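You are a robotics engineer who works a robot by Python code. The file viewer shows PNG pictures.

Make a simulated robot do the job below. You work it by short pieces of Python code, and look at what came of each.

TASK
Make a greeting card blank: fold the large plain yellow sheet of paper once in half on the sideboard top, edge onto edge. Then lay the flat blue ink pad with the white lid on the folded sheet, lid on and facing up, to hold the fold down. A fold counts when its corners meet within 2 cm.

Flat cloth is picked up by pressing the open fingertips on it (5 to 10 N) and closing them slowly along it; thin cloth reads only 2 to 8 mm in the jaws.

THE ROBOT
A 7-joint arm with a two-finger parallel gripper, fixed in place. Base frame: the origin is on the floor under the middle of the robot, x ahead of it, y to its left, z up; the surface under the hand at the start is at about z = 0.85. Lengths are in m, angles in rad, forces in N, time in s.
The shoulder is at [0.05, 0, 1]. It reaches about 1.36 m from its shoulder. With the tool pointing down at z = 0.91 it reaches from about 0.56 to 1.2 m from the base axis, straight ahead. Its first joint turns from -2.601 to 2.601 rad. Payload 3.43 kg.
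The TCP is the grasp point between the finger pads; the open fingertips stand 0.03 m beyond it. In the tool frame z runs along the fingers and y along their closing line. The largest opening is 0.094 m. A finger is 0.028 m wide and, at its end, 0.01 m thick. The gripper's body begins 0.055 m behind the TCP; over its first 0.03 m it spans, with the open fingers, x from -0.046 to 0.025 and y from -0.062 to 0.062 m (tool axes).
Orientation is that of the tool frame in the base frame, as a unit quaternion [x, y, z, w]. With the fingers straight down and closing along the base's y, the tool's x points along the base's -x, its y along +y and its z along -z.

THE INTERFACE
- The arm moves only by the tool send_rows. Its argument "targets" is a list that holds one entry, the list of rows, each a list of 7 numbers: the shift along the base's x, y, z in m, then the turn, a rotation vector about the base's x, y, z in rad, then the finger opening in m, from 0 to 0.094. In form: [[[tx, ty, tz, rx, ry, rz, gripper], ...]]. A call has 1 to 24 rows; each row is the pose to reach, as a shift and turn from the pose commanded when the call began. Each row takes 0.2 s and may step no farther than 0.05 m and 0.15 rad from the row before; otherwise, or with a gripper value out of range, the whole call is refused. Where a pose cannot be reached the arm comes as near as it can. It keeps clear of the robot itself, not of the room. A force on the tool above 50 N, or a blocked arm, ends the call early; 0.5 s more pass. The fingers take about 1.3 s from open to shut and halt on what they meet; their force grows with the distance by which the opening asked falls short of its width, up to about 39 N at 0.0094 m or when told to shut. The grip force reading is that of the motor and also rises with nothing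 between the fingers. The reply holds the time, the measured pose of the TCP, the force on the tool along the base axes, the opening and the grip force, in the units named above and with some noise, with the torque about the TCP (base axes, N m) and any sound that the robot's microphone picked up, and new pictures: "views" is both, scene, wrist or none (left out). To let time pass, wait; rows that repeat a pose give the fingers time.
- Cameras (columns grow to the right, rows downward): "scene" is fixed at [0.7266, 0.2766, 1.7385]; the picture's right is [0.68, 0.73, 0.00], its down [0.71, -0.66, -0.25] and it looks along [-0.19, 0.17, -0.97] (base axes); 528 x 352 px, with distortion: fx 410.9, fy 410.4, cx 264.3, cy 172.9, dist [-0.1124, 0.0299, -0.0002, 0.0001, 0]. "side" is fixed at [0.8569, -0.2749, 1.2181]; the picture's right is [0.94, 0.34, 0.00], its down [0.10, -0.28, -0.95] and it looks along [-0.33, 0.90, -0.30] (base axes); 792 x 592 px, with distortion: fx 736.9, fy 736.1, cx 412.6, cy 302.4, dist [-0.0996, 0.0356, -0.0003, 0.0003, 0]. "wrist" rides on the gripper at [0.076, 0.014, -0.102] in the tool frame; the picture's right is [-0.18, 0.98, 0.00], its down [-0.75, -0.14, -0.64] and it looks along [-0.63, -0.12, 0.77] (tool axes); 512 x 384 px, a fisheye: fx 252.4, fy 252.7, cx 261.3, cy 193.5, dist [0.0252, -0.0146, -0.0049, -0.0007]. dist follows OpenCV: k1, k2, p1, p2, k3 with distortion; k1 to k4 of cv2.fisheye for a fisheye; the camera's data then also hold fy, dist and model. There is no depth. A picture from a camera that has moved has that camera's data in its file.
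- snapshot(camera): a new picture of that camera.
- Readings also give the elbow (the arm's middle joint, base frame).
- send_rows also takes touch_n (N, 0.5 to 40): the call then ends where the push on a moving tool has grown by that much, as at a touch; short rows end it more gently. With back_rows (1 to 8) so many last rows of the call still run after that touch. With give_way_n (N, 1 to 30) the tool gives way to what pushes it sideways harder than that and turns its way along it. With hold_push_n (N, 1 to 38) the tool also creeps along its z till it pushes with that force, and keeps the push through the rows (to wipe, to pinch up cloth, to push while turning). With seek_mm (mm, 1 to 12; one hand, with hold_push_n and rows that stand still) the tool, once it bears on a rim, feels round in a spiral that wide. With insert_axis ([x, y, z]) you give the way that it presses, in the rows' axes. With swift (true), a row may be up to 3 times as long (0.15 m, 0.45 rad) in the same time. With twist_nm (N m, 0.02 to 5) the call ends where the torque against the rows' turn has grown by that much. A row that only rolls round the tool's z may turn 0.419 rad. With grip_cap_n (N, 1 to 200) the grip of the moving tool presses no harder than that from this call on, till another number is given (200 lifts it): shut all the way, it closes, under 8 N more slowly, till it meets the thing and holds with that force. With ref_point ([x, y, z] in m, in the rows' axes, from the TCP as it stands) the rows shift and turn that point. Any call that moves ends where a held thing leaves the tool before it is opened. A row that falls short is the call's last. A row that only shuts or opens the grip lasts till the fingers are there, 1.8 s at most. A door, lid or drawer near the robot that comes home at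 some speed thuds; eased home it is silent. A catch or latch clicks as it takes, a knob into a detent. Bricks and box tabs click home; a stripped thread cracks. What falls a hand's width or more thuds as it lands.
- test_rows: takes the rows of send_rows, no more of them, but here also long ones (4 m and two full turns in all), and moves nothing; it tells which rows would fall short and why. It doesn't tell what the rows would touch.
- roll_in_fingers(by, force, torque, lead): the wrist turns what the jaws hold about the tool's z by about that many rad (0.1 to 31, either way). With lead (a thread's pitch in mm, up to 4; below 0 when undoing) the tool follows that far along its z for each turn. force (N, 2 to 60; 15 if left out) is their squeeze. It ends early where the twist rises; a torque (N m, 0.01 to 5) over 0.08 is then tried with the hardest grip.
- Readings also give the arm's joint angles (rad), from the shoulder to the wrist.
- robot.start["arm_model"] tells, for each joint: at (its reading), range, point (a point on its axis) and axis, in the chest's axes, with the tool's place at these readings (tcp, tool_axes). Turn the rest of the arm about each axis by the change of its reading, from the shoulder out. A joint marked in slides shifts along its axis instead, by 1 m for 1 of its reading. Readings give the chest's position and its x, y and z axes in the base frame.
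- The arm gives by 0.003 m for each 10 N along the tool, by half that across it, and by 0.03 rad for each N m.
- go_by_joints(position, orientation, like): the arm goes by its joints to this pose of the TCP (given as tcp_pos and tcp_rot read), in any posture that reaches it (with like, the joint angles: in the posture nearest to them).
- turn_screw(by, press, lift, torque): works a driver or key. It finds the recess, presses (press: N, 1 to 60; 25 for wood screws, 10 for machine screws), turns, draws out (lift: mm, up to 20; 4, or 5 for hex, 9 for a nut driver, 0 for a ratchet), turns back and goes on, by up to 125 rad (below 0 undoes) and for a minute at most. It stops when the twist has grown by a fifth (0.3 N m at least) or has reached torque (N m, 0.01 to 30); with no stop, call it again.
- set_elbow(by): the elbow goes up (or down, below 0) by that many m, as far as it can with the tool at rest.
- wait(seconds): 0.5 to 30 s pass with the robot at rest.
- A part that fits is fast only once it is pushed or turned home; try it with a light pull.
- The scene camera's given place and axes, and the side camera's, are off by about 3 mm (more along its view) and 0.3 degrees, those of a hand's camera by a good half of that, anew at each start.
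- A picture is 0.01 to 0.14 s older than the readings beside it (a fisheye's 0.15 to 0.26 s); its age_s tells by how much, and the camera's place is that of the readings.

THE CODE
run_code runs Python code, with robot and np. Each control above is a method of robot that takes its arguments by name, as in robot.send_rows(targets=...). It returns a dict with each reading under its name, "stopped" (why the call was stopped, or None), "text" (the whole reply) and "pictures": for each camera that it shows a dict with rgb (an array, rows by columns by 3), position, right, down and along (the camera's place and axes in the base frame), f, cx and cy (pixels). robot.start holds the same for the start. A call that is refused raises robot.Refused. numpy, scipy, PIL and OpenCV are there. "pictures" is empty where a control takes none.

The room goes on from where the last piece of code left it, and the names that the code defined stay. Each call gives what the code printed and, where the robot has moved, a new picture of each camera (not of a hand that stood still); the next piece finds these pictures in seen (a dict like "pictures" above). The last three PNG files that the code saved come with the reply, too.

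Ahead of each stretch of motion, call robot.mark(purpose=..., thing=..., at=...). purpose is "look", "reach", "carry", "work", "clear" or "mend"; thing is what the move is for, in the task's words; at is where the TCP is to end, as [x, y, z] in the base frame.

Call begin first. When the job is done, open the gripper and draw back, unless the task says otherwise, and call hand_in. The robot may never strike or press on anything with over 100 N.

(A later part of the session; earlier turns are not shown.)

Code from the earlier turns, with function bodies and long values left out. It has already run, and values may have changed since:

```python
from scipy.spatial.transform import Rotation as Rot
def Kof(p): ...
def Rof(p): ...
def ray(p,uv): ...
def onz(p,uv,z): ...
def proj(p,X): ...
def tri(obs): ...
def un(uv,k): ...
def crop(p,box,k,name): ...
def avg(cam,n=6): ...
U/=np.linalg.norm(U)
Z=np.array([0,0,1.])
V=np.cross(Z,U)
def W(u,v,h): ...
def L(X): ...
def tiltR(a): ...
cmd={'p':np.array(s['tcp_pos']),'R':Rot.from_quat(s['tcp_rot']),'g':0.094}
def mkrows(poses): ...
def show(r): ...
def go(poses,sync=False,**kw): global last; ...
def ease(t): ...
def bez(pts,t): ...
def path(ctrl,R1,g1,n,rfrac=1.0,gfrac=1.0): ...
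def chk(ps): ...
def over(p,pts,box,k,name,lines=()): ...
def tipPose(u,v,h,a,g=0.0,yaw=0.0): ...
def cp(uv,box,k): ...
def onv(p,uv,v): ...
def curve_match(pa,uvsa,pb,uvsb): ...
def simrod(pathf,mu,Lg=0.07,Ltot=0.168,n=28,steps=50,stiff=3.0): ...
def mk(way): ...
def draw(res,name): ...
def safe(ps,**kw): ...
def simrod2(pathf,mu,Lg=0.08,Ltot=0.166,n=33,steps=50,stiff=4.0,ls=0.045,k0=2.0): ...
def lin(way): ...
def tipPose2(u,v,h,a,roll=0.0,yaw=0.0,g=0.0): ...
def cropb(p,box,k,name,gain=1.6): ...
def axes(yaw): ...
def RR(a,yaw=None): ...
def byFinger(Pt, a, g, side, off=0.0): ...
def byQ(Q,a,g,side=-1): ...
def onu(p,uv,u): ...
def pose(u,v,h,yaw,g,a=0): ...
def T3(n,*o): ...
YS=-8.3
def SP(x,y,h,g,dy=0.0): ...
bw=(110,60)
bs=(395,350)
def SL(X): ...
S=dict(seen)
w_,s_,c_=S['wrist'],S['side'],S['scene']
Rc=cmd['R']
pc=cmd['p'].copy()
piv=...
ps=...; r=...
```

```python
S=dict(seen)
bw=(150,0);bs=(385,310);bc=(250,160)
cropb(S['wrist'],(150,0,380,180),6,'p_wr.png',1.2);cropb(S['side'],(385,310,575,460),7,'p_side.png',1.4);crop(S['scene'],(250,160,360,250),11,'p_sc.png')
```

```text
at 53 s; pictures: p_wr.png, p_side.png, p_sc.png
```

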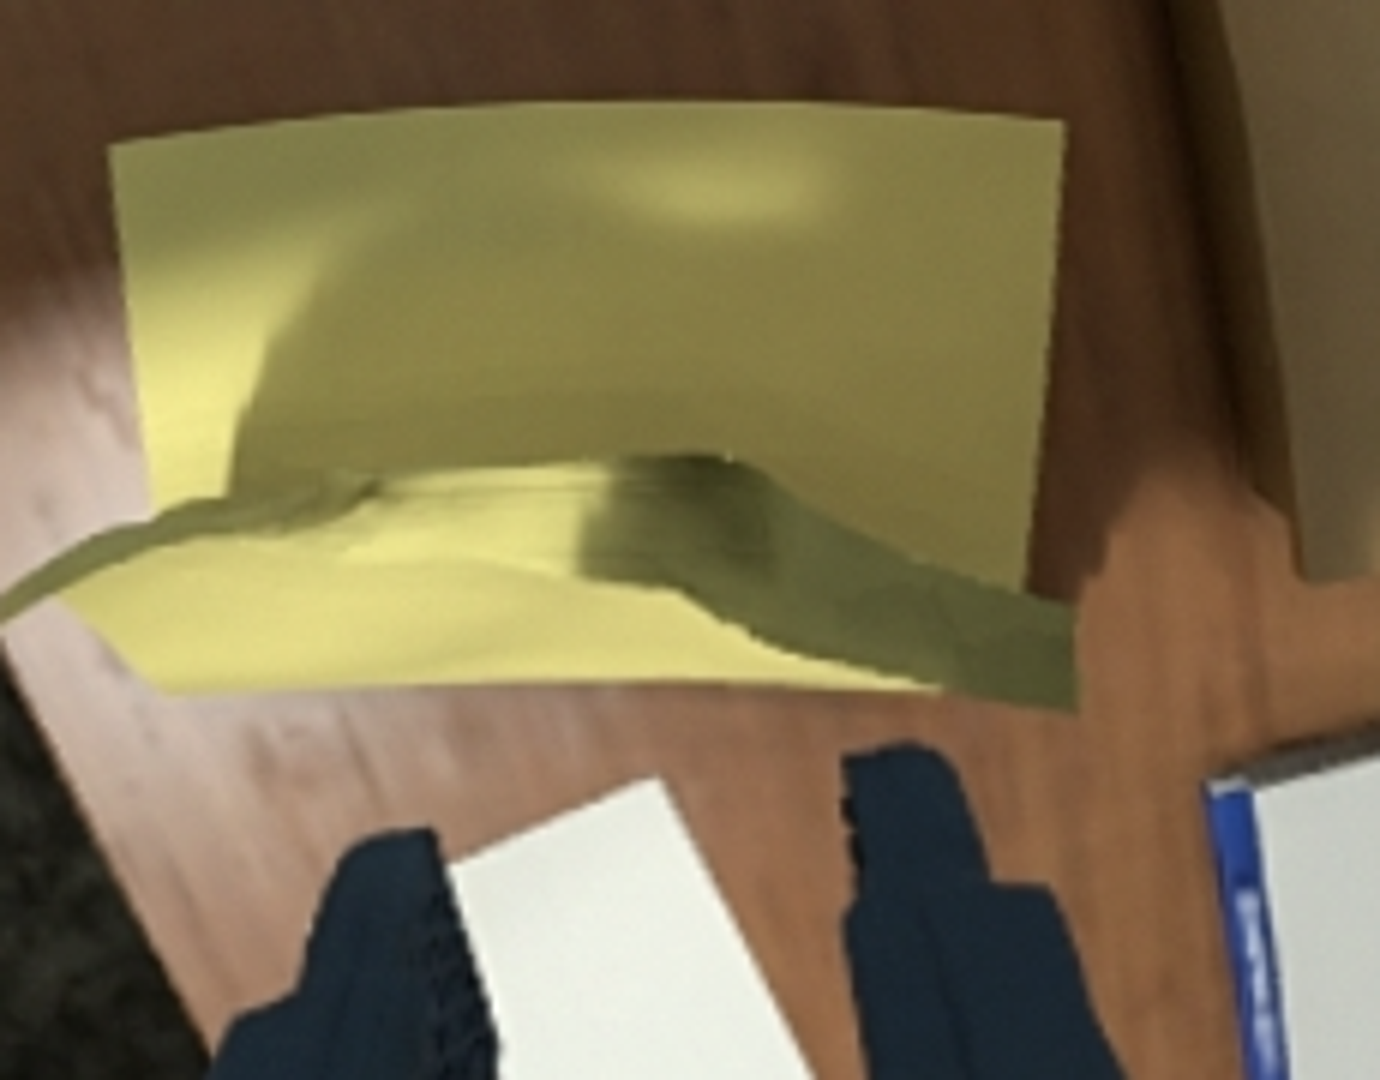

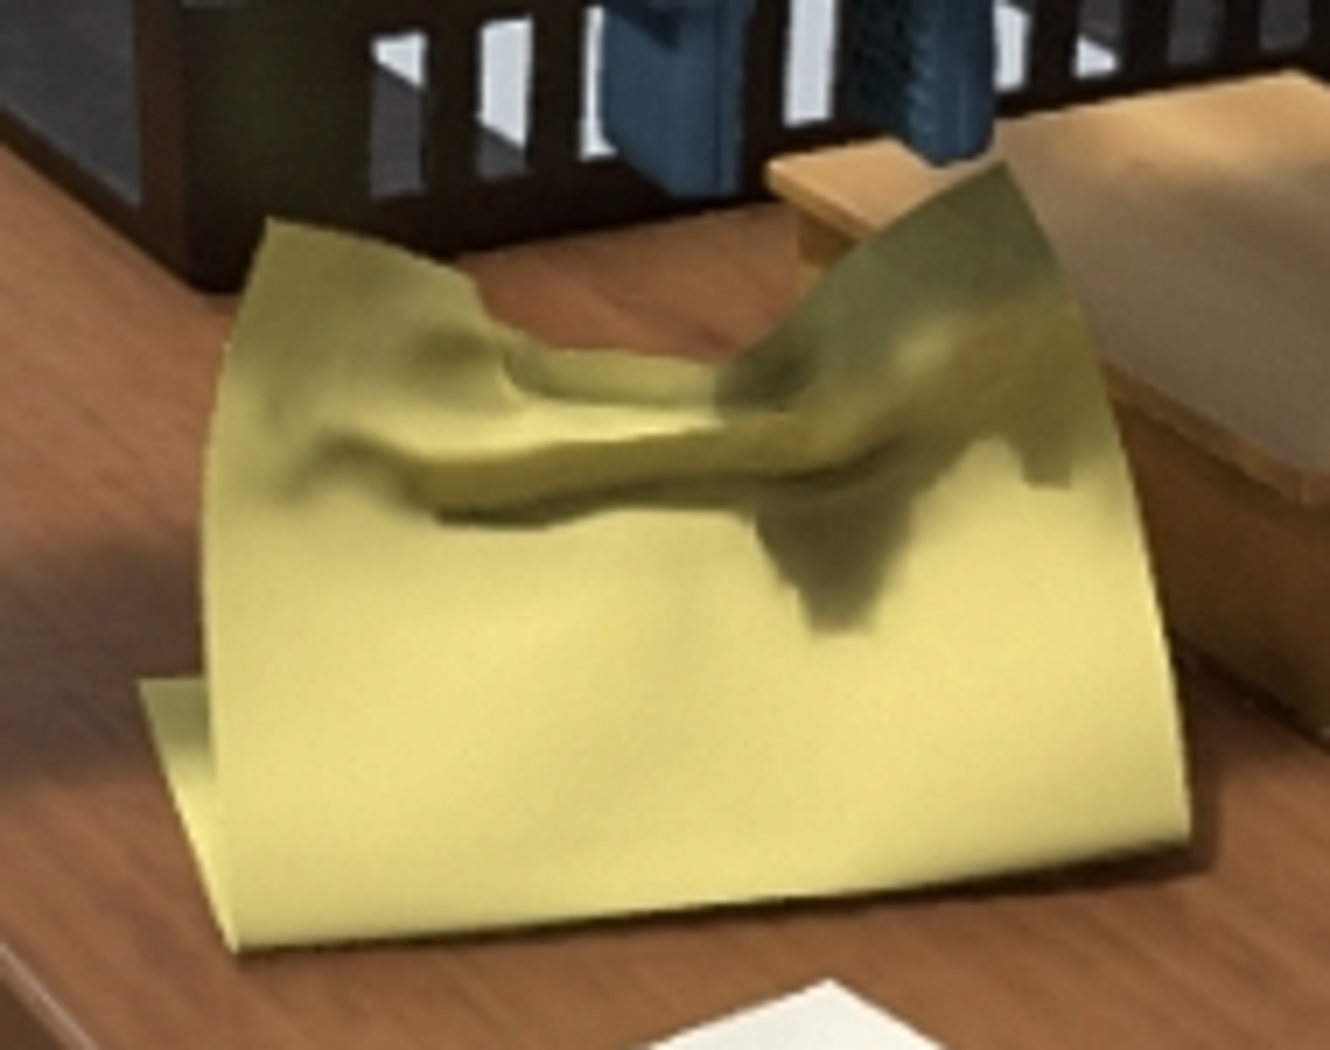

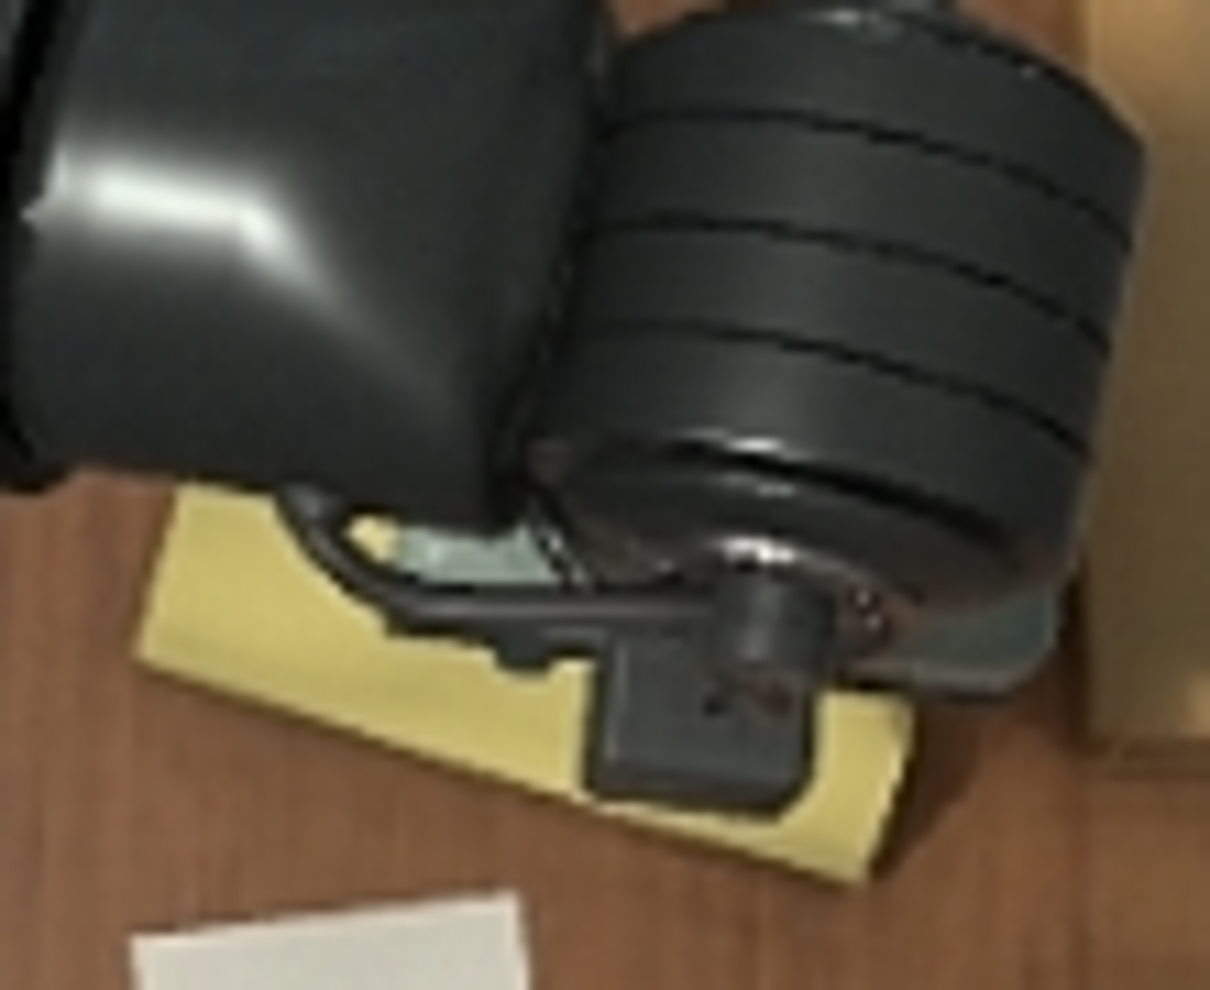

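```python
w_,s_,c_=S['wrist'],S['side'],S['scene']
cmd['p']=np.array(last['tcp_pos'])
Dp=onz(w_,cp((108,147),bw,6),.8515);Cp=onz(w_,cp((1066,122),bw,6),.8515);print('D',L(Dp),'C',L(Cp),np.linalg.norm(Dp-Cp))
K1=T3('K1',(s_,cp((236,952),bs,7)),(c_,cp((134,660),bc,11)),(w_,cp((168,697),bw,6)))
K2=T3('K2',(s_,cp((1191,838),bs,7)),(c_,cp((862,888),bc,11)))
Ap=T3('A',(s_,cp((268,216),bs,7)),(w_,cp((-8,625),bw,6)))
Bp=T3('B',(s_,cp((1003,158),bs,7)),(w_,cp((1076,603),bw,6)))
e=L(Cp)-L(Dp);e2=L(K2)-L(K1);print('yaw',np.degrees(np.arctan2(-e[0],e[1])),np.degrees(np.arctan2(-e2[0],e2[1])),'len',np.linalg.norm(K1-Dp),np.linalg.norm(K2-Cp),np.linalg.norm(Ap-Bp))
YS=float(np.degrees(np.arctan2(-e[0],e[1])));Us,Vs=axes(YS);Km=(K1+K2)/2;Km[2]=.85
for n,X in dict(D=Dp,C=Cp,A=Ap,B=Bp,K1=K1,K2=K2,tip=cmd['p']-Z*.03).items(): print(n,SL(X))
for x in[(400,686),(650,680),(900,688)]: print('crease w',SL(onz(w_,cp(x,bw,6),.854)))
for n,a,b in[('edge',(720,365),(725,455)),('edgeL',(545,350),(380,475)),('apex',(800,415),(690,592))]:
    X,e=tri([(s_,cp(a,bs,7)),(w_,cp(b,bw,6))]);print(n,SL(X),e)
for n,x in dict(blueL=(1203,782),lidL=(1250,790)).items(): print(n,L(onz(w_,cp(x,bw,6),.86)))
```

```text
D [0.1231 0.0125 0.0015] C [0.1555 0.1553 0.0015] 0.14641709077619353
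K1 [ 0.2181 -0.0095  0.0031] [0.0028, 0.0016, 0.0021]
K2 [0.2522 0.1345 0.0097] [0.0009, 0.0009]
A [0.1729 0.0165 0.0996] [0.0007, 0.0007]
B [0.1985 0.1273 0.1015] [0.0017, 0.0017]
yaw -12.804041244912352 -13.315533411810698 len 0.09754894730084646 0.09920423159301171 0.113676369979229
D [-0.0982 -0.0735  0.0015]
C [-0.0982  0.0729  0.0015]
A [-0.0505 -0.0586  0.0996]
B [-0.0501  0.0551  0.1015]
K1 [-0.0007 -0.074   0.0031]
K2 [0.0007 0.074  0.0097]
tip [-0.0216  0.0124  0.1154]
crease w [-0.0021 -0.0334  0.004 ]
crease w [-0.0022  0.0093  0.004 ]
crease w [-0.0011  0.052   0.004 ]
edge [-0.0572  0.017   0.0677] [0.0021, 0.0021]
edgeL [-0.0558 -0.0171  0.0734] [0.0035, 0.0035]
apex [-0.0379  0.0186  0.0666] [0.0037, 0.0037]
blueL [0.2705 0.1643 0.01  ]
lidL [0.2737 0.1732 0.01  ]
at 53 s; pictures: none, as the robot has not moved
```

```python
dy0=np.degrees((cmd['R']*RR(0,YS-90).inv()).as_rotvec()[2]);print(dy0)
way=[(-0.016,0.010,0.111),(-0.006,0.006,0.099),(0.003,0.003,0.080),(0.007,0.001,0.058),(0.006,0,0.040),(0.002,0,0.027),(-0.002,0,0.018),(-0.005,0,0.012),(-0.007,0,0.009)]
ps=[SP(x,y,h,[0.026,0.022,0.018][min(i,2)],dy0*(1-ease(min(1,(i+1)/4)))) for i,(x,y,h) in enumerate(way)]
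robot.mark(purpose='reach',thing='large plain yellow sheet of paper',at=list(map(float,ps[-1][0])))
r=safe(ps)
if r and not r['stopped']:
    r=go([SP(-0.007,0,h,0.018) for h in (.006,.003,.001,-.001)],touch_n=5,sync=True)
```

```text
10.504041244912383
max step 0.02244994432064366 0.06301972341809567
t 55.5 stop None tcp [0.691, 0.4023, 0.8896] tipL [0.2288 0.0639 0.0096] F [-0.8, -0.3, 0.3] T [-0.01, -0.03, 0.01] w 0.0179 gf 0.1 q [-0.562, 1.688, 0.131, 0.131, -0.002, -1.686, 1.621]
t 57.2 stop stopped in row 4: the force on the tool changed by as much as was asked; the commanded pose now lies on the row's line, as far along as the tool got tcp [0.6906, 0.4039, 0.8814] tipL [0.2274 0.0646 0.0014] F [0.3, -0.2, 0.4] T [-0.01, 0.03, 0.0] w 0.0179 gf 0.1 q [-0.562, 1.677, 0.131, 0.131, -0.002, -1.676, 1.623]
at 57 s; pictures: scene, wrist, side
```

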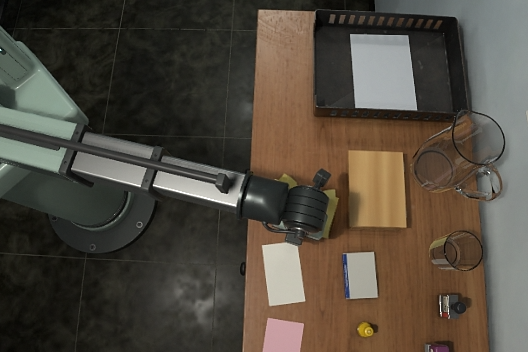

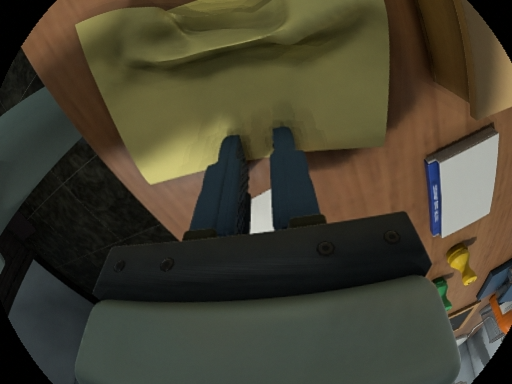

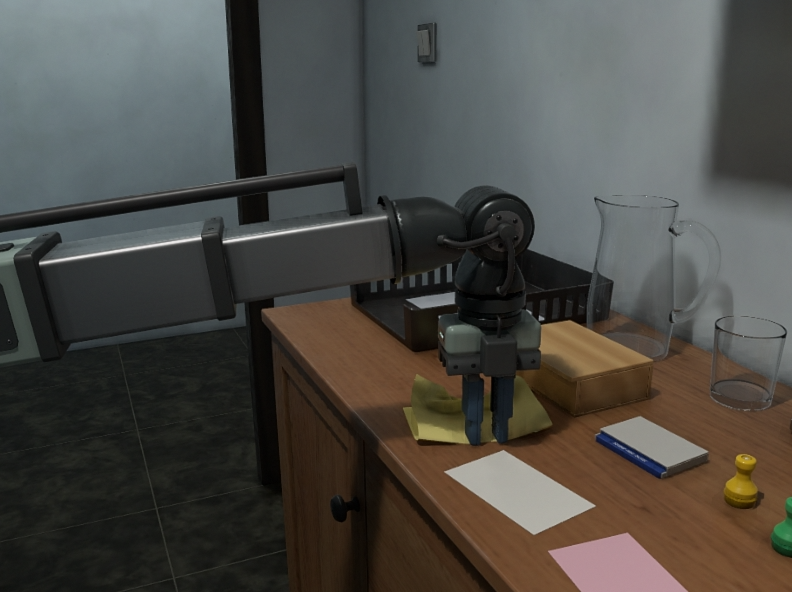

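```python
p1=cmd['p'].copy();Rc=cmd['R']
robot.mark(purpose='work',thing='large plain yellow sheet of paper',at=list(map(float,p1)))
r=go([(p1,Rc,g) for g in [0.018]*2+list(np.linspace(0.018,0.094,14)[1:])+[0.094]],hold_push_n=12,sync=True);print(r['text'])
```

```text
t 61.0 stop None tcp [0.6908, 0.4032, 0.8811] tipL [0.2279 0.0642 0.0011] F [0.5, -0.1, 11.9] T [0.07, 0.13, 0.01] w 0.0933 gf 0.0 q [-0.562, 1.677, 0.131, 0.131, -0.002, -1.677, 1.625]
time_s: 61.0
tcp_pos: [0.6908, 0.4032, 0.8811]
tcp_rot: [0.507, 0.862, -0.001, 0.0]
contact_force: [0.5, -0.1, 11.9]
mean force: [1.49, 0.77, 11.45]
torque: [0.07, 0.13, 0.01]
width: 0.0933
grip_force: 0.0
joint angles: [-0.562, 1.677, 0.131, 0.131, -0.002, -1.677, 1.625]
elbow: [0.6061, 0.3503, 1.07]
joints allow a turn about the tool's z of: [1.396, -4.538]
chest position: [-0.0012, 0.0004, 0.9989]
chest axes: [[1.0, 0.0, 0.0003], [0.0, 1.0, 0.0002], [-0.0003, -0.0002, 1.0]]
at 61 s; pictures: scene, wrist, side
```

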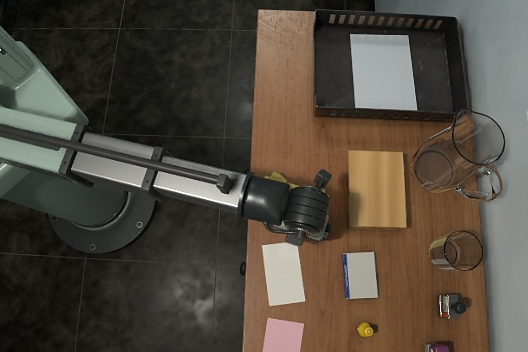

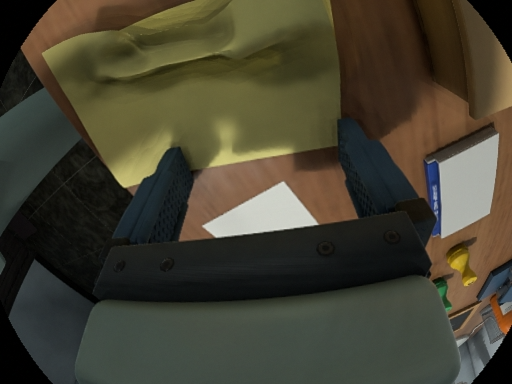

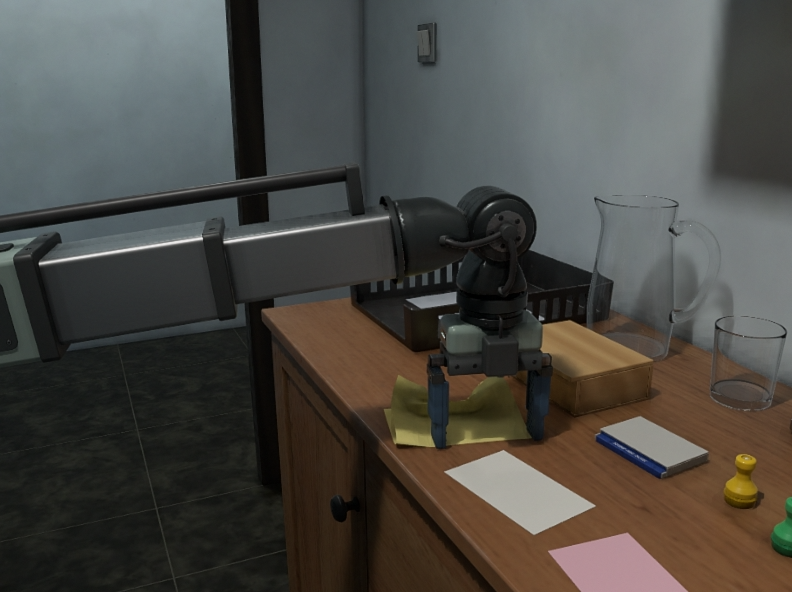

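```python
S=dict(seen);w_,s_,c_=S['wrist'],S['side'],S['scene']
cropb(w_,(30,0,370,220),4,'p_wr.png',1.4);cropb(s_,(375,360,565,460),7,'p_side.png',1.4)
for x in[(123,187),(250,160),(337,146)]: print('crease',L(onz(w_,x,.853)))
print('D',L(onz(s_,(384,410),.8515)))
```

```text
crease [ 0.2121 -0.0381  0.003 ]
crease [0.2308 0.0563 0.003 ]
crease [0.2419 0.1088 0.003 ]
D [ 0.1238 -0.0096  0.0015]
at 61 s; pictures: p_wr.png, p_side.png
```

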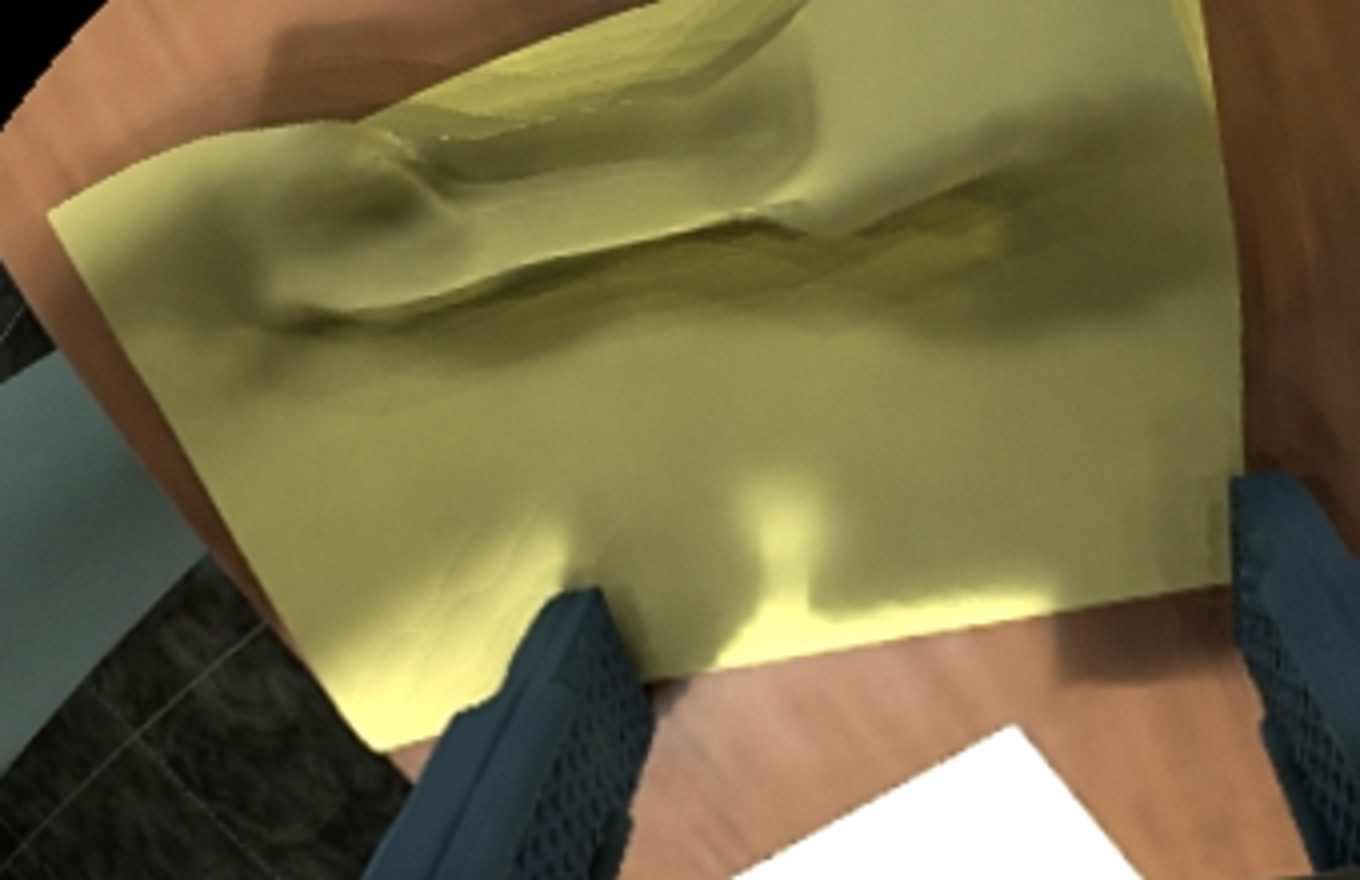

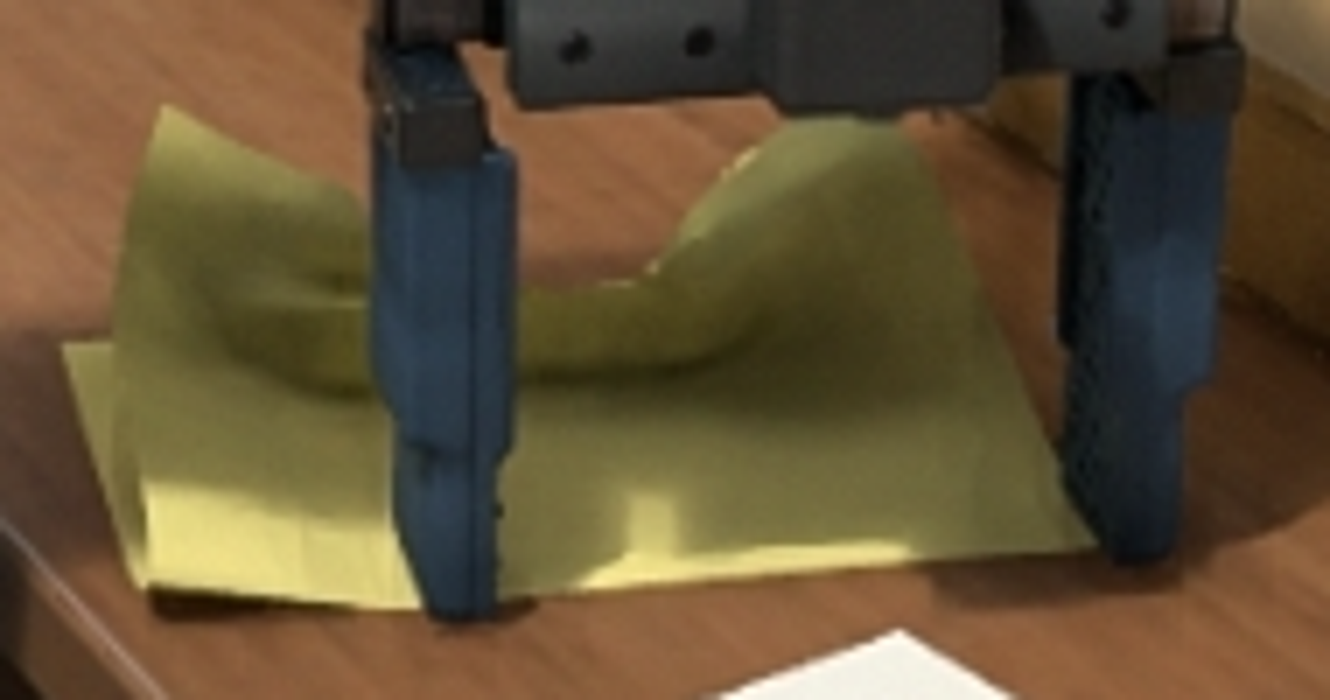

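```python
Rc=cmd['R'];pc=cmd['p'].copy();piv=W(0.227,0.037,0)
ps=[]
for i in range(1,9):
    t=ease(np.clip((i-1)/7,0,1));Rz=Rot.from_rotvec(Z*np.radians(11.5*t))
    ps.append((piv+Rz.apply(pc-piv)+(-U*0.022+V*0.027)*t+Z*0.002,Rz*Rc,0.094))
robot.mark(purpose='mend',thing='large plain yellow sheet of paper',at=list(map(float,ps[-1][0])))
r=safe(ps,hold_push_n=5,sync=True)
if r and not r['stopped']:
    u0,v0,h0=L(cmd['p']-Z*.03);y0=YS-90+11.5
    ps=[];N=16
    for i in range(1,N+1):
        t=i/N;k=np.clip((i-3)/(N-3),0,1);k=.55*k+.45*ease(k);m=ease(np.clip((i-2)/8,0,1))
        ps.append(pose(u0+(0.203-u0)*m,v0+(0.062-v0)*m,h0+(0.085-h0)*ease(min(1,t/0.7)),y0+(0-y0)*k,0.094 if i<3 else max(0.045,0.094-0.0123*(i-2))))
    robot.mark(purpose='reach',thing='large plain yellow sheet of paper',at=list(map(float,ps[-1][0])))
    r=safe(ps)
```

```text
max step 0.008141307119354388 0.04271731507432158
t 62.9 stop None tcp [0.6916, 0.4415, 0.8807] tipL [0.2002 0.0904 0.0007] F [-0.5, -0.2, 4.1] T [0.0, 0.01, 0.01] w 0.0939 gf 0.0 q [-0.602, 1.674, 0.141, 0.141, -0.003, -1.676, 1.464]
max step 0.0124228495709821 0.14999882101628012
t 66.5 stop None tcp [0.6729, 0.4195, 0.963] tipL [0.2038 0.0619 0.083 ] F [-0.3, -0.2, -0.6] T [-0.01, -0.03, -0.03] w 0.045 gf 0.1 q [-0.593, 1.785, 0.134, 0.134, 0.0, -1.782, -0.14]
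at 66 s; pictures: scene, wrist, side
```

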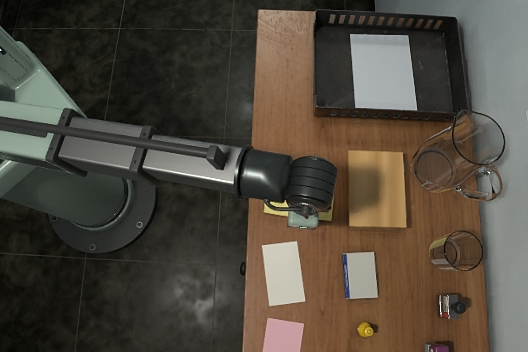

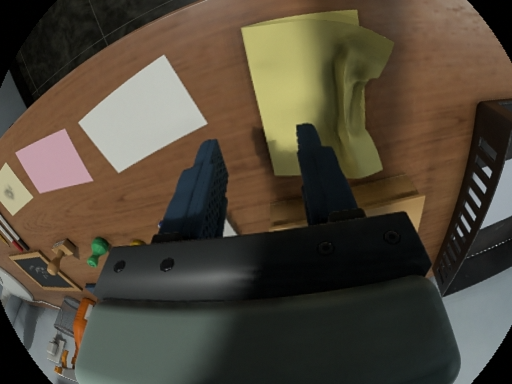

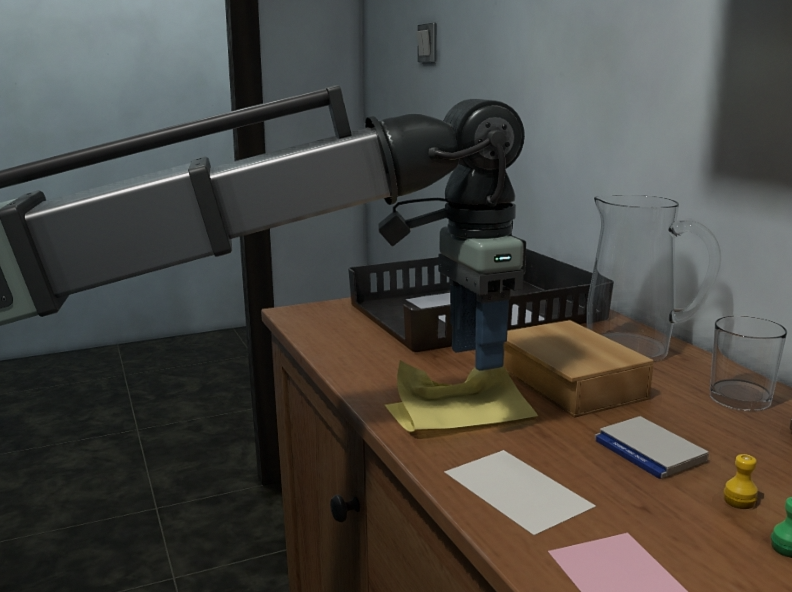

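```python
cmd['p']=np.array(last['tcp_pos'])
w_,s_,c_=avg('wrist',6),avg('side',6),seen['scene']
bw=(230,0);bs=(375,345)
cropb(w_,(230,0,410,190),7,'p_wr.png',1.4);cropb(s_,(375,345,555,445),8,'p_side.png',1.4)
```

```text
at 66 s; pictures: p_wr.png, p_side.png
```

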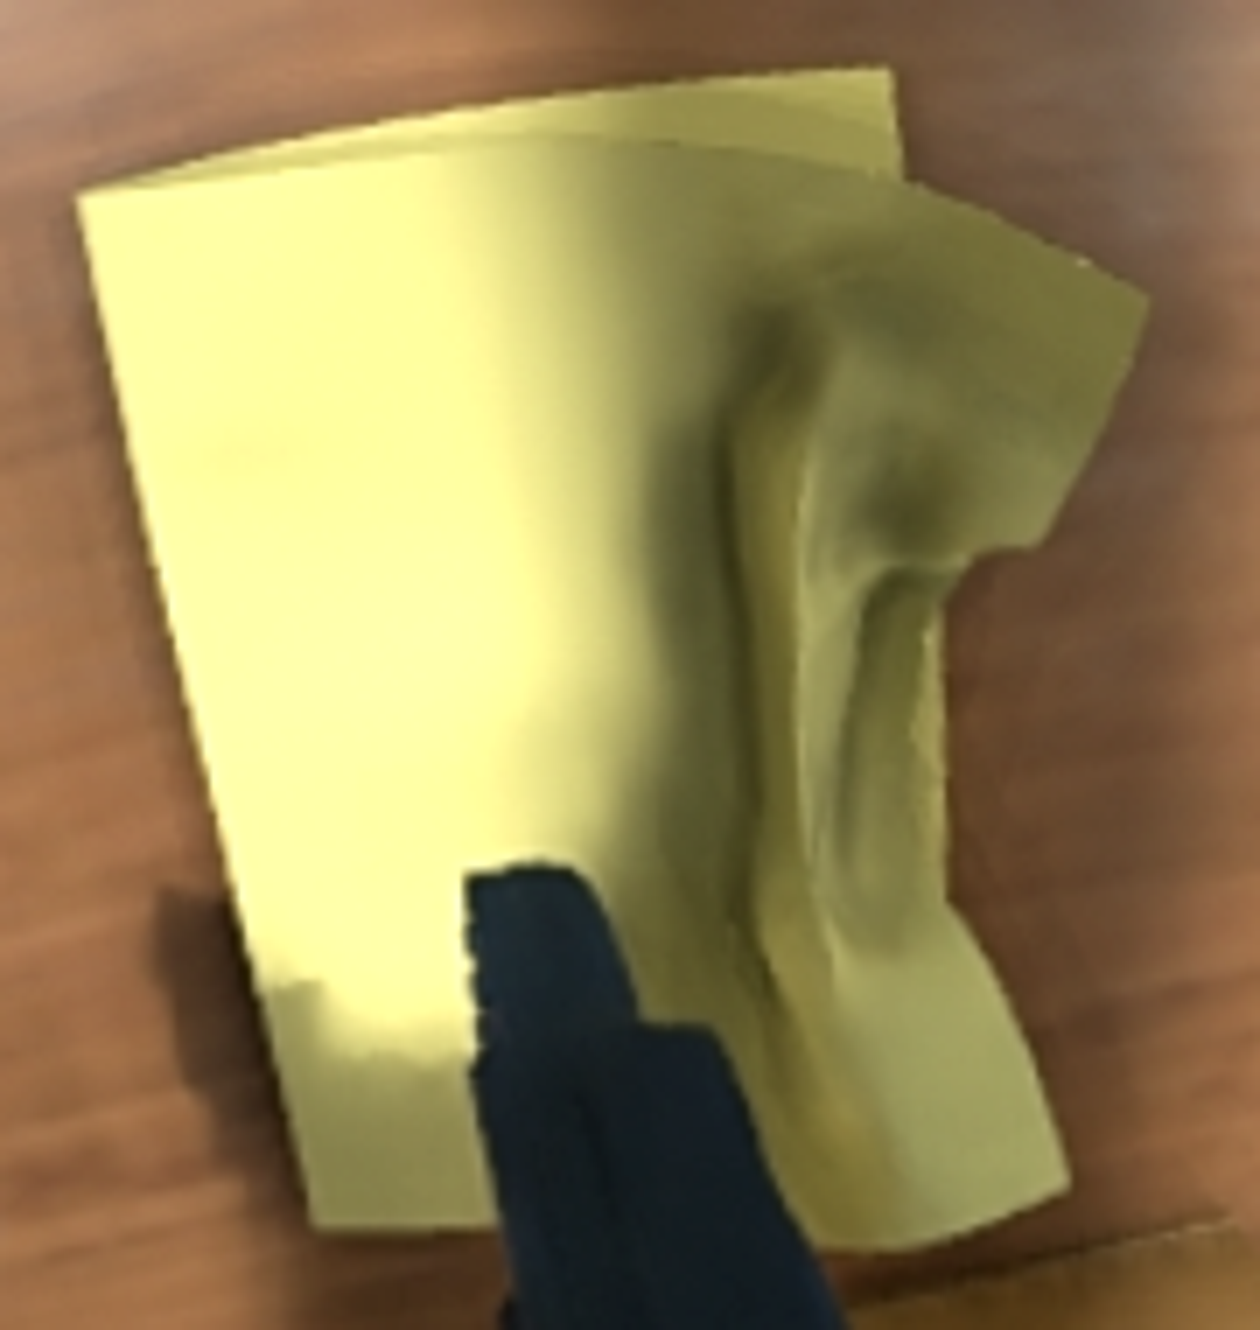

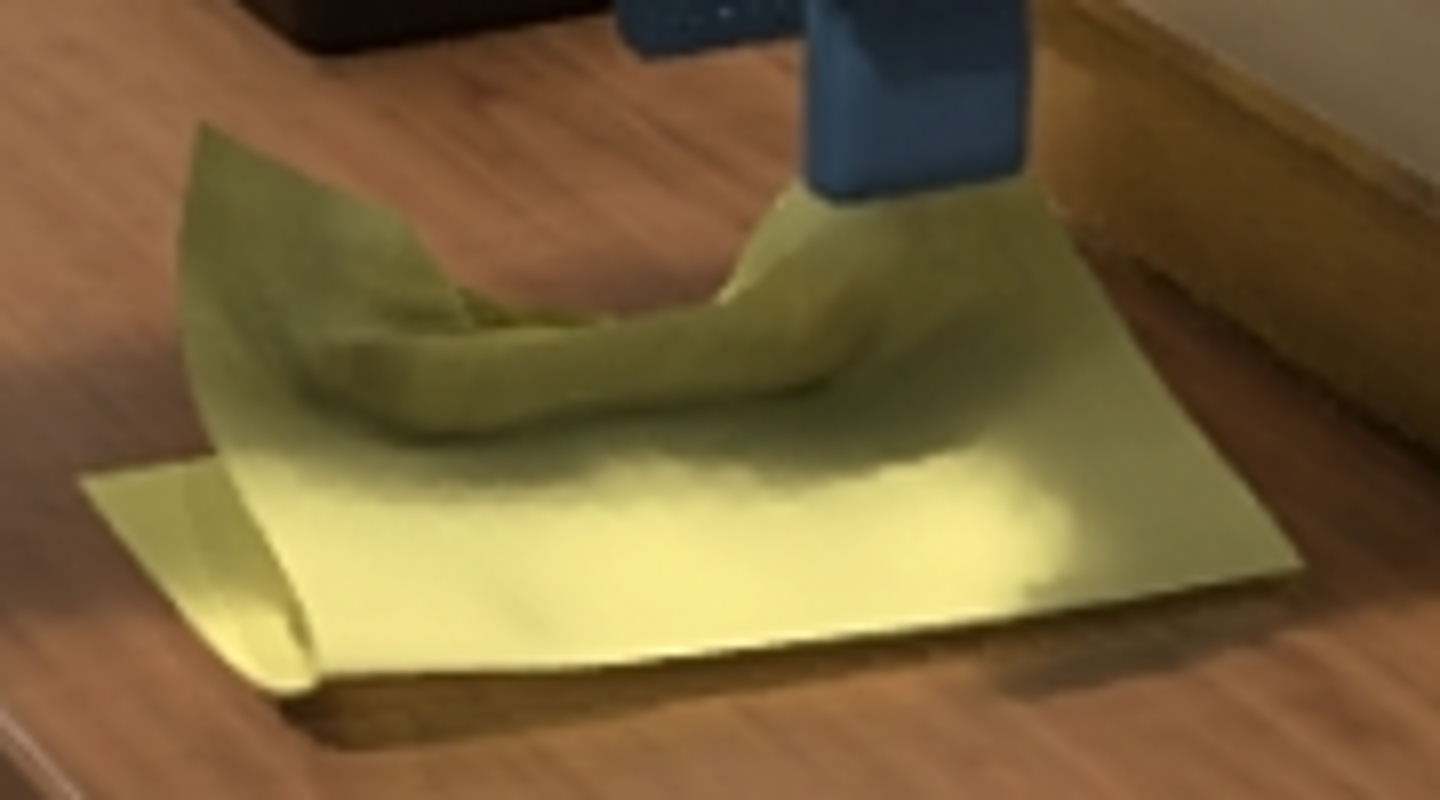

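```python
def TT(n,a,b): return T3(n,(s_,cp(a,bs,8)),(w_,cp(b,bw,7)))
K1=TT('K1',(318,682),(76,195));K2=TT('K2',(1305,566),(313,1228));Ap=TT('A',(203,120),(1151,298));k1=TT('k1',(395,205),(1040,545))
Dp=onz(w_,cp((892,67),bw,7),.8515);print('D',L(Dp),L(onz(s_,cp((77,478),bs,8),.8515)),'low edge',L(onz(w_,cp((946,850),bw,7),.8515)))
print('apex');curve_match(s_,[cp(x,bs,8) for x in[(480,335),(600,325),(710,305)]],w_,[cp(x,bw,7) for x in[(810,430),(798,560),(800,700),(812,850),(838,970)]])
print('valley');curve_match(s_,[cp(x,bs,8) for x in[(450,440),(620,405),(790,392)]],w_,[cp(x,bw,7) for x in[(725,420),(728,560),(748,700),(755,850),(765,980)]])
print('edge');curve_match(s_,[cp(x,bs,8) for x in[(475,292),(540,315)]],w_,[cp(x,bw,7) for x in[(965,560),(930,620),(920,720),(930,850)]])
for x in[(850,760),(920,740)]: print('outer valley / edge',L(onz(w_,cp(x,bw,7),.865)))
print('B',L(onz(w_,cp((1072,1187),bw,7),.875)))
```

```text
K1 [ 0.207  -0.0065  0.0153] [0.0002, 0.0002]
K2 [0.2054 0.1425 0.0028] [0.0009, 0.0009]
A [0.1083 0.0133 0.0543] [0.0027, 0.0027]
k1 [0.1129 0.0421 0.038 ] [0.0019, 0.0019]
D [ 0.1127 -0.0106  0.0015] [ 0.1096 -0.0042  0.0015] low edge [0.1095 0.0938 0.0015]
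apex
[0.1367 0.0474 0.0266] [0.0, 0.0]
[0.1364 0.0663 0.0248] [0.0001, 0.0001]
[0.1347 0.0847 0.0243] [0.0, 0.0]
valley
[0.141  0.0409 0.0132] [0.0, 0.0]
[0.14   0.068  0.0135] [0.0, 0.0]
[0.1388 0.0961 0.0102] [0.0, 0.0]
edge
[0.121  0.0534 0.026 ] [0.0, 0.0]
[0.1199 0.0644 0.0201] [0.0, 0.0]
outer valley / edge [0.1276 0.0732 0.015 ]
outer valley / edge [0.1183 0.0715 0.015 ]
B [0.0964 0.1363 0.025 ]
at 66 s; pictures: none, as the robot has not moved
```

```python
YAW=0.5;U6,V6=axes(YAW)
tg=pose(0.139,0.0705,0.007,YAW,0.022,-1)
ps=path([pose(0.141,0.0705,0.085,YAW,0)[0],pose(0.139,0.0705,0.05,YAW,0)[0],tg[0]],tg[1],0.022,11,rfrac=.5,gfrac=.5)
robot.mark(purpose='mend',thing='large plain yellow sheet of paper',at=list(map(float,tg[0]-Z*.004)))
print(np.array([L(p[0]-Z*.03) for p in ps]))
r=safe(ps)
if r and not r['stopped']:
    p0=cmd['p'].copy()
    r=go([(p0-Z*d,tg[1],0.022) for d in (.003,.005,.007,.009)],touch_n=5,sync=True)
```

```text
[[0.1995 0.0624 0.0831]
 [0.1887 0.0639 0.0827]
 [0.1751 0.0658 0.0806]
 [0.1621 0.0675 0.0756]
 [0.1517 0.0689 0.0672]
 [0.1448 0.0698 0.0559]
 [0.141  0.0703 0.0428]
 [0.1393 0.0704 0.0296]
 [0.1387 0.0705 0.018 ]
 [0.1385 0.0705 0.01  ]
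 [0.1385 0.0705 0.007 ]]
max step 0.014119469367006875 0.0052191912845160615
t 68.9 stop None tcp [0.6355, 0.4746, 0.8886] tipL [0.1385 0.071  0.0086] F [0.2, 0.2, 0.3] T [0.01, -0.05, 0.04] w 0.0226 gf 0.1 q [-0.686, 1.686, 0.129, 0.129, -0.019, -1.681, -0.059]
t 70.5 stop stopped in row 4: the force on the tool changed by as much as was asked; the commanded pose now lies on the row's line, as far along as the tool got tcp [0.6345, 0.4734, 0.8816] tipL [0.1386 0.0695 0.0016] F [-0.6, 0.4, 1.4] T [0.05, -0.05, -0.02] w 0.0125 gf 0.3 q [-0.684, 1.679, 0.129, 0.129, -0.016, -1.674, -0.059]
at 71 s; pictures: scene, wrist, side
```

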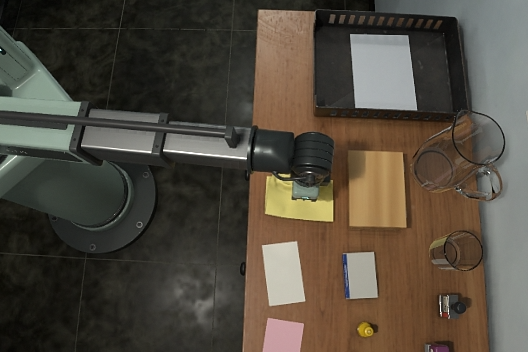

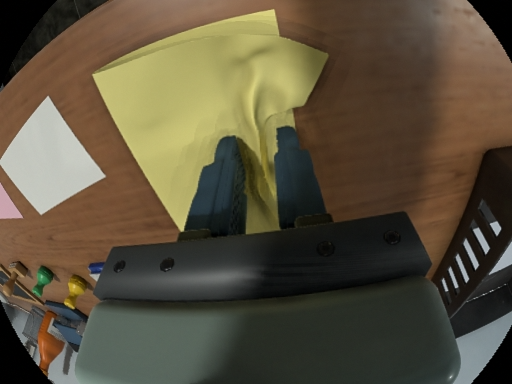

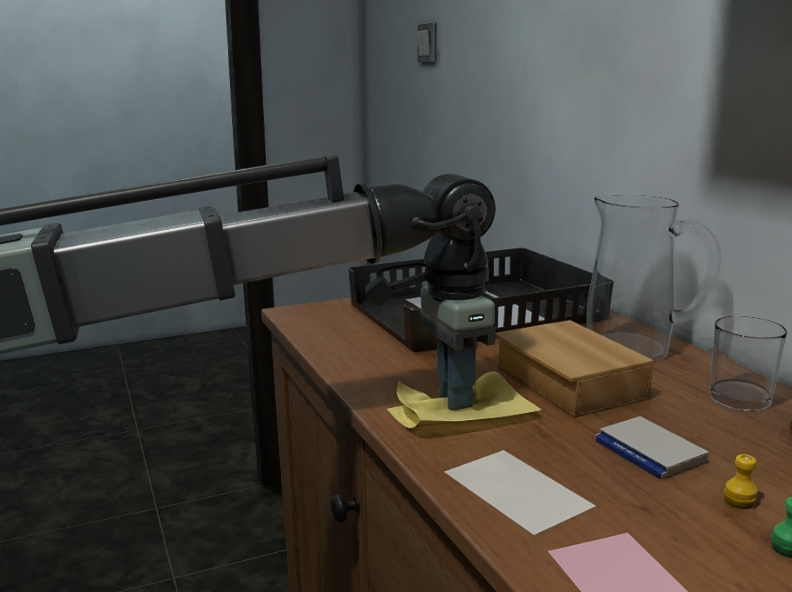

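```python
cropb(avg('wrist',5),(190,10,360,240),6,'p_wr.png',1.15)
```

```text
at 71 s; pictures: p_wr.png
```

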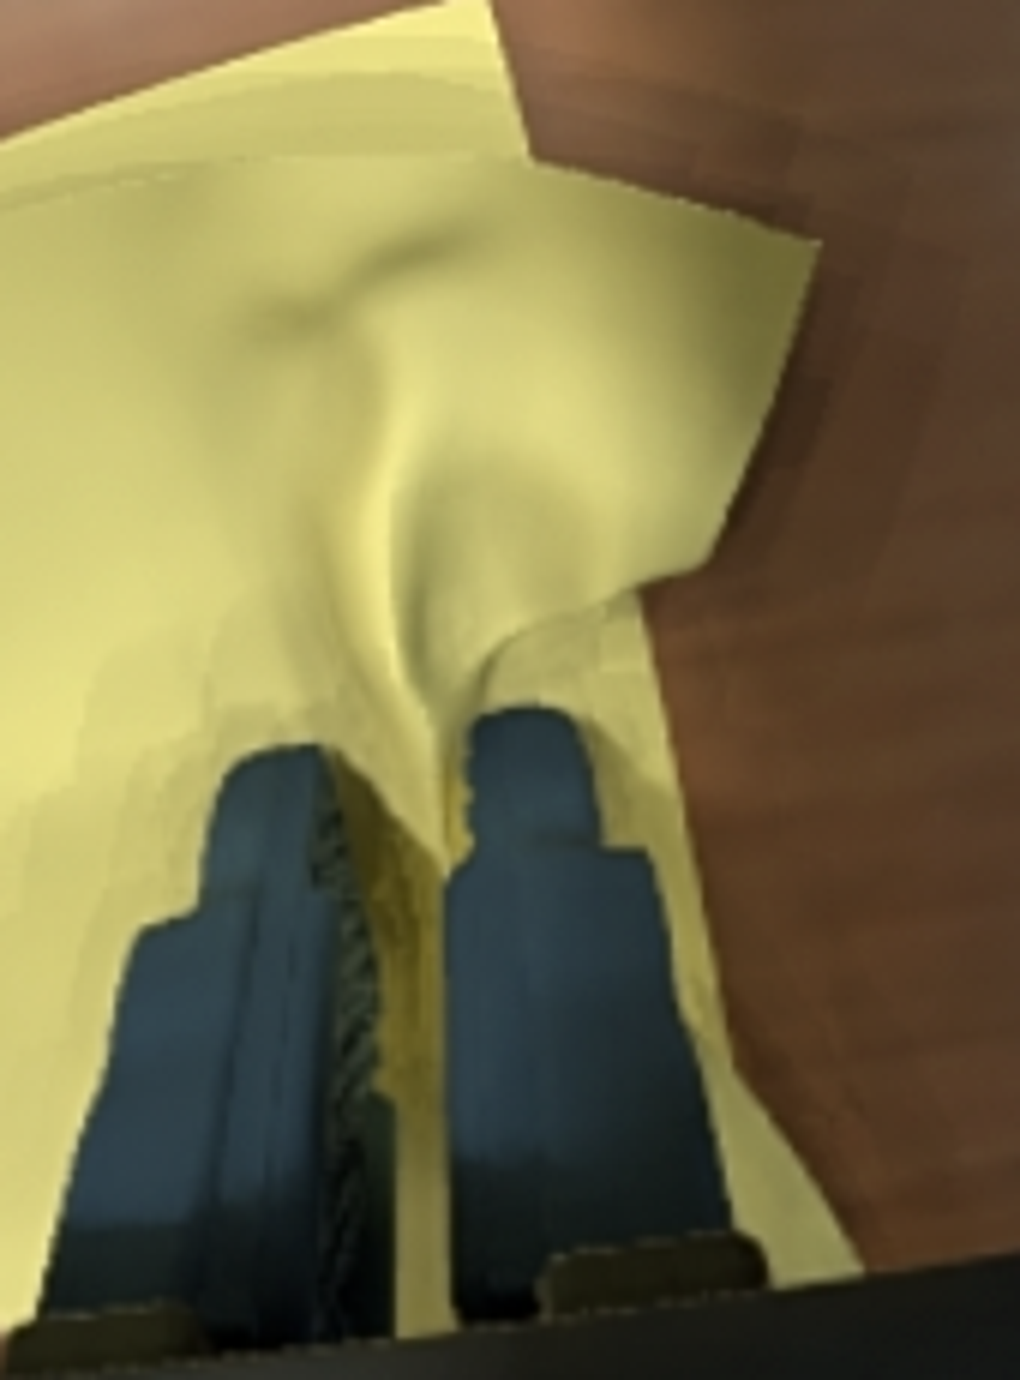

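```python
print(last['text'])
Rc=cmd['R'];p1=cmd['p'].copy();g0=last['width']
gs=[g0]*3+list(np.linspace(g0,0.050,10)[1:])+[0.05]
ps=[(p1-U6*(g-g0)/2,Rc,g) for g in gs]
robot.mark(purpose='mend',thing='large plain yellow sheet of paper',at=list(map(float,ps[-1][0])))
r=go(ps,hold_push_n=12,sync=True,views='wrist');print(r['text'])
```

```text
time_s: 70.5
tcp_pos: [0.6345, 0.4734, 0.8816]
tcp_rot: [-0.363, 0.932, -0.007, 0.005]
contact_force: [-0.6, 0.4, 1.4]
torque: [0.05, -0.05, -0.02]
width: 0.0125
grip_force: 0.3
joint angles: [-0.684, 1.679, 0.129, 0.129, -0.016, -1.674, -0.059]
elbow: [0.5564, 0.4129, 1.0706]
joints allow a turn about the tool's z of: [2.967, -2.793]
chest position: [-0.001, 0.0005, 0.9989]
chest axes: [[1.0, 0.0, 0.0], [0.0, 1.0, 0.0], [0.0, 0.0, 1.0]]
stopped in row 4: the force on the tool changed by as much as was asked; the commanded pose now lies on the row's line, as far along as the tool got
t 74.3 stop None tcp [0.6237, 0.4875, 0.8798] tipL [ 0.1209  0.0709 -0.0002] F [2.8, -2.4, 13.6] T [0.18, 0.23, -0.05] w 0.0492 gf 0.1 q [-0.709, 1.679, 0.127, 0.127, -0.016, -1.674, -0.04]
time_s: 74.3
tcp_pos: [0.6237, 0.4875, 0.8798]
tcp_rot: [-0.364, 0.931, -0.007, 0.004]
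contact_force: [2.8, -2.4, 13.6]
torque: [0.18, 0.23, -0.05]
width: 0.0492
grip_force: 0.1
joint angles: [-0.709, 1.679, 0.127, 0.127, -0.016, -1.674, -0.04]
elbow: [0.5443, 0.426, 1.0694]
joints allow a turn about the tool's z of: [2.967, -2.967]
chest position: [-0.0012, 0.0002, 0.9989]
chest axes: [[1.0, 0.0, 0.0002], [0.0, 1.0, 0.0003], [-0.0002, -0.0003, 1.0]]
at 74 s; pictures: scene, wrist, side
```

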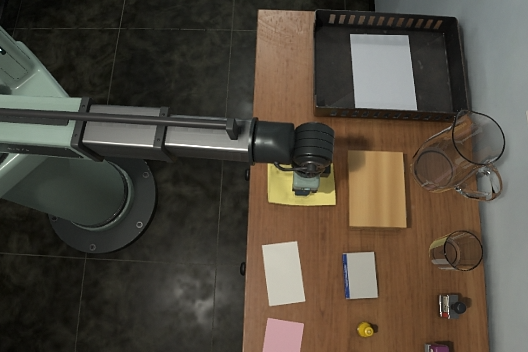

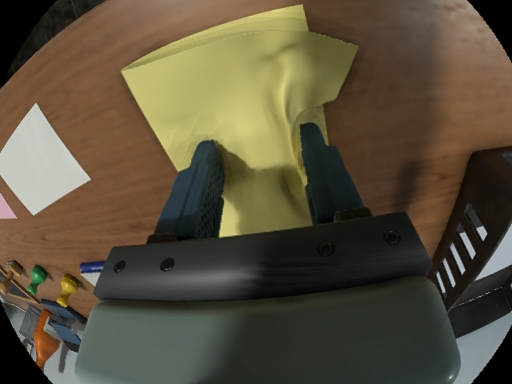

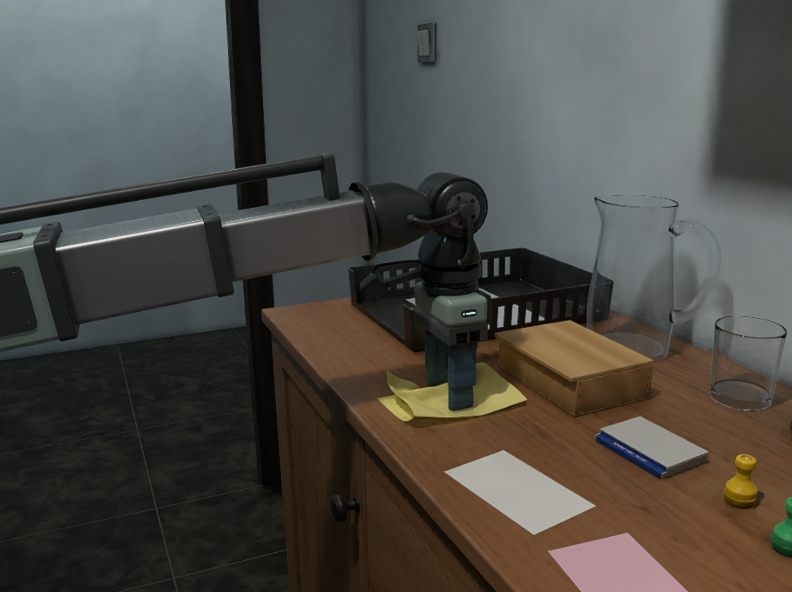

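```python
w_,s_,c_=avg('wrist',6),avg('side',6),seen['scene']
bw=(110,0);bs=(370,345)
cropb(w_,(110,0,370,240),6,'p_wr.png',1.2);cropb(s_,(370,345,550,435),8,'p_side.png',1.4);crop(c_,(255,145,350,220),12,'p_sc.png')
```

```text
at 74 s; pictures: p_wr.png, p_side.png, p_sc.png
```

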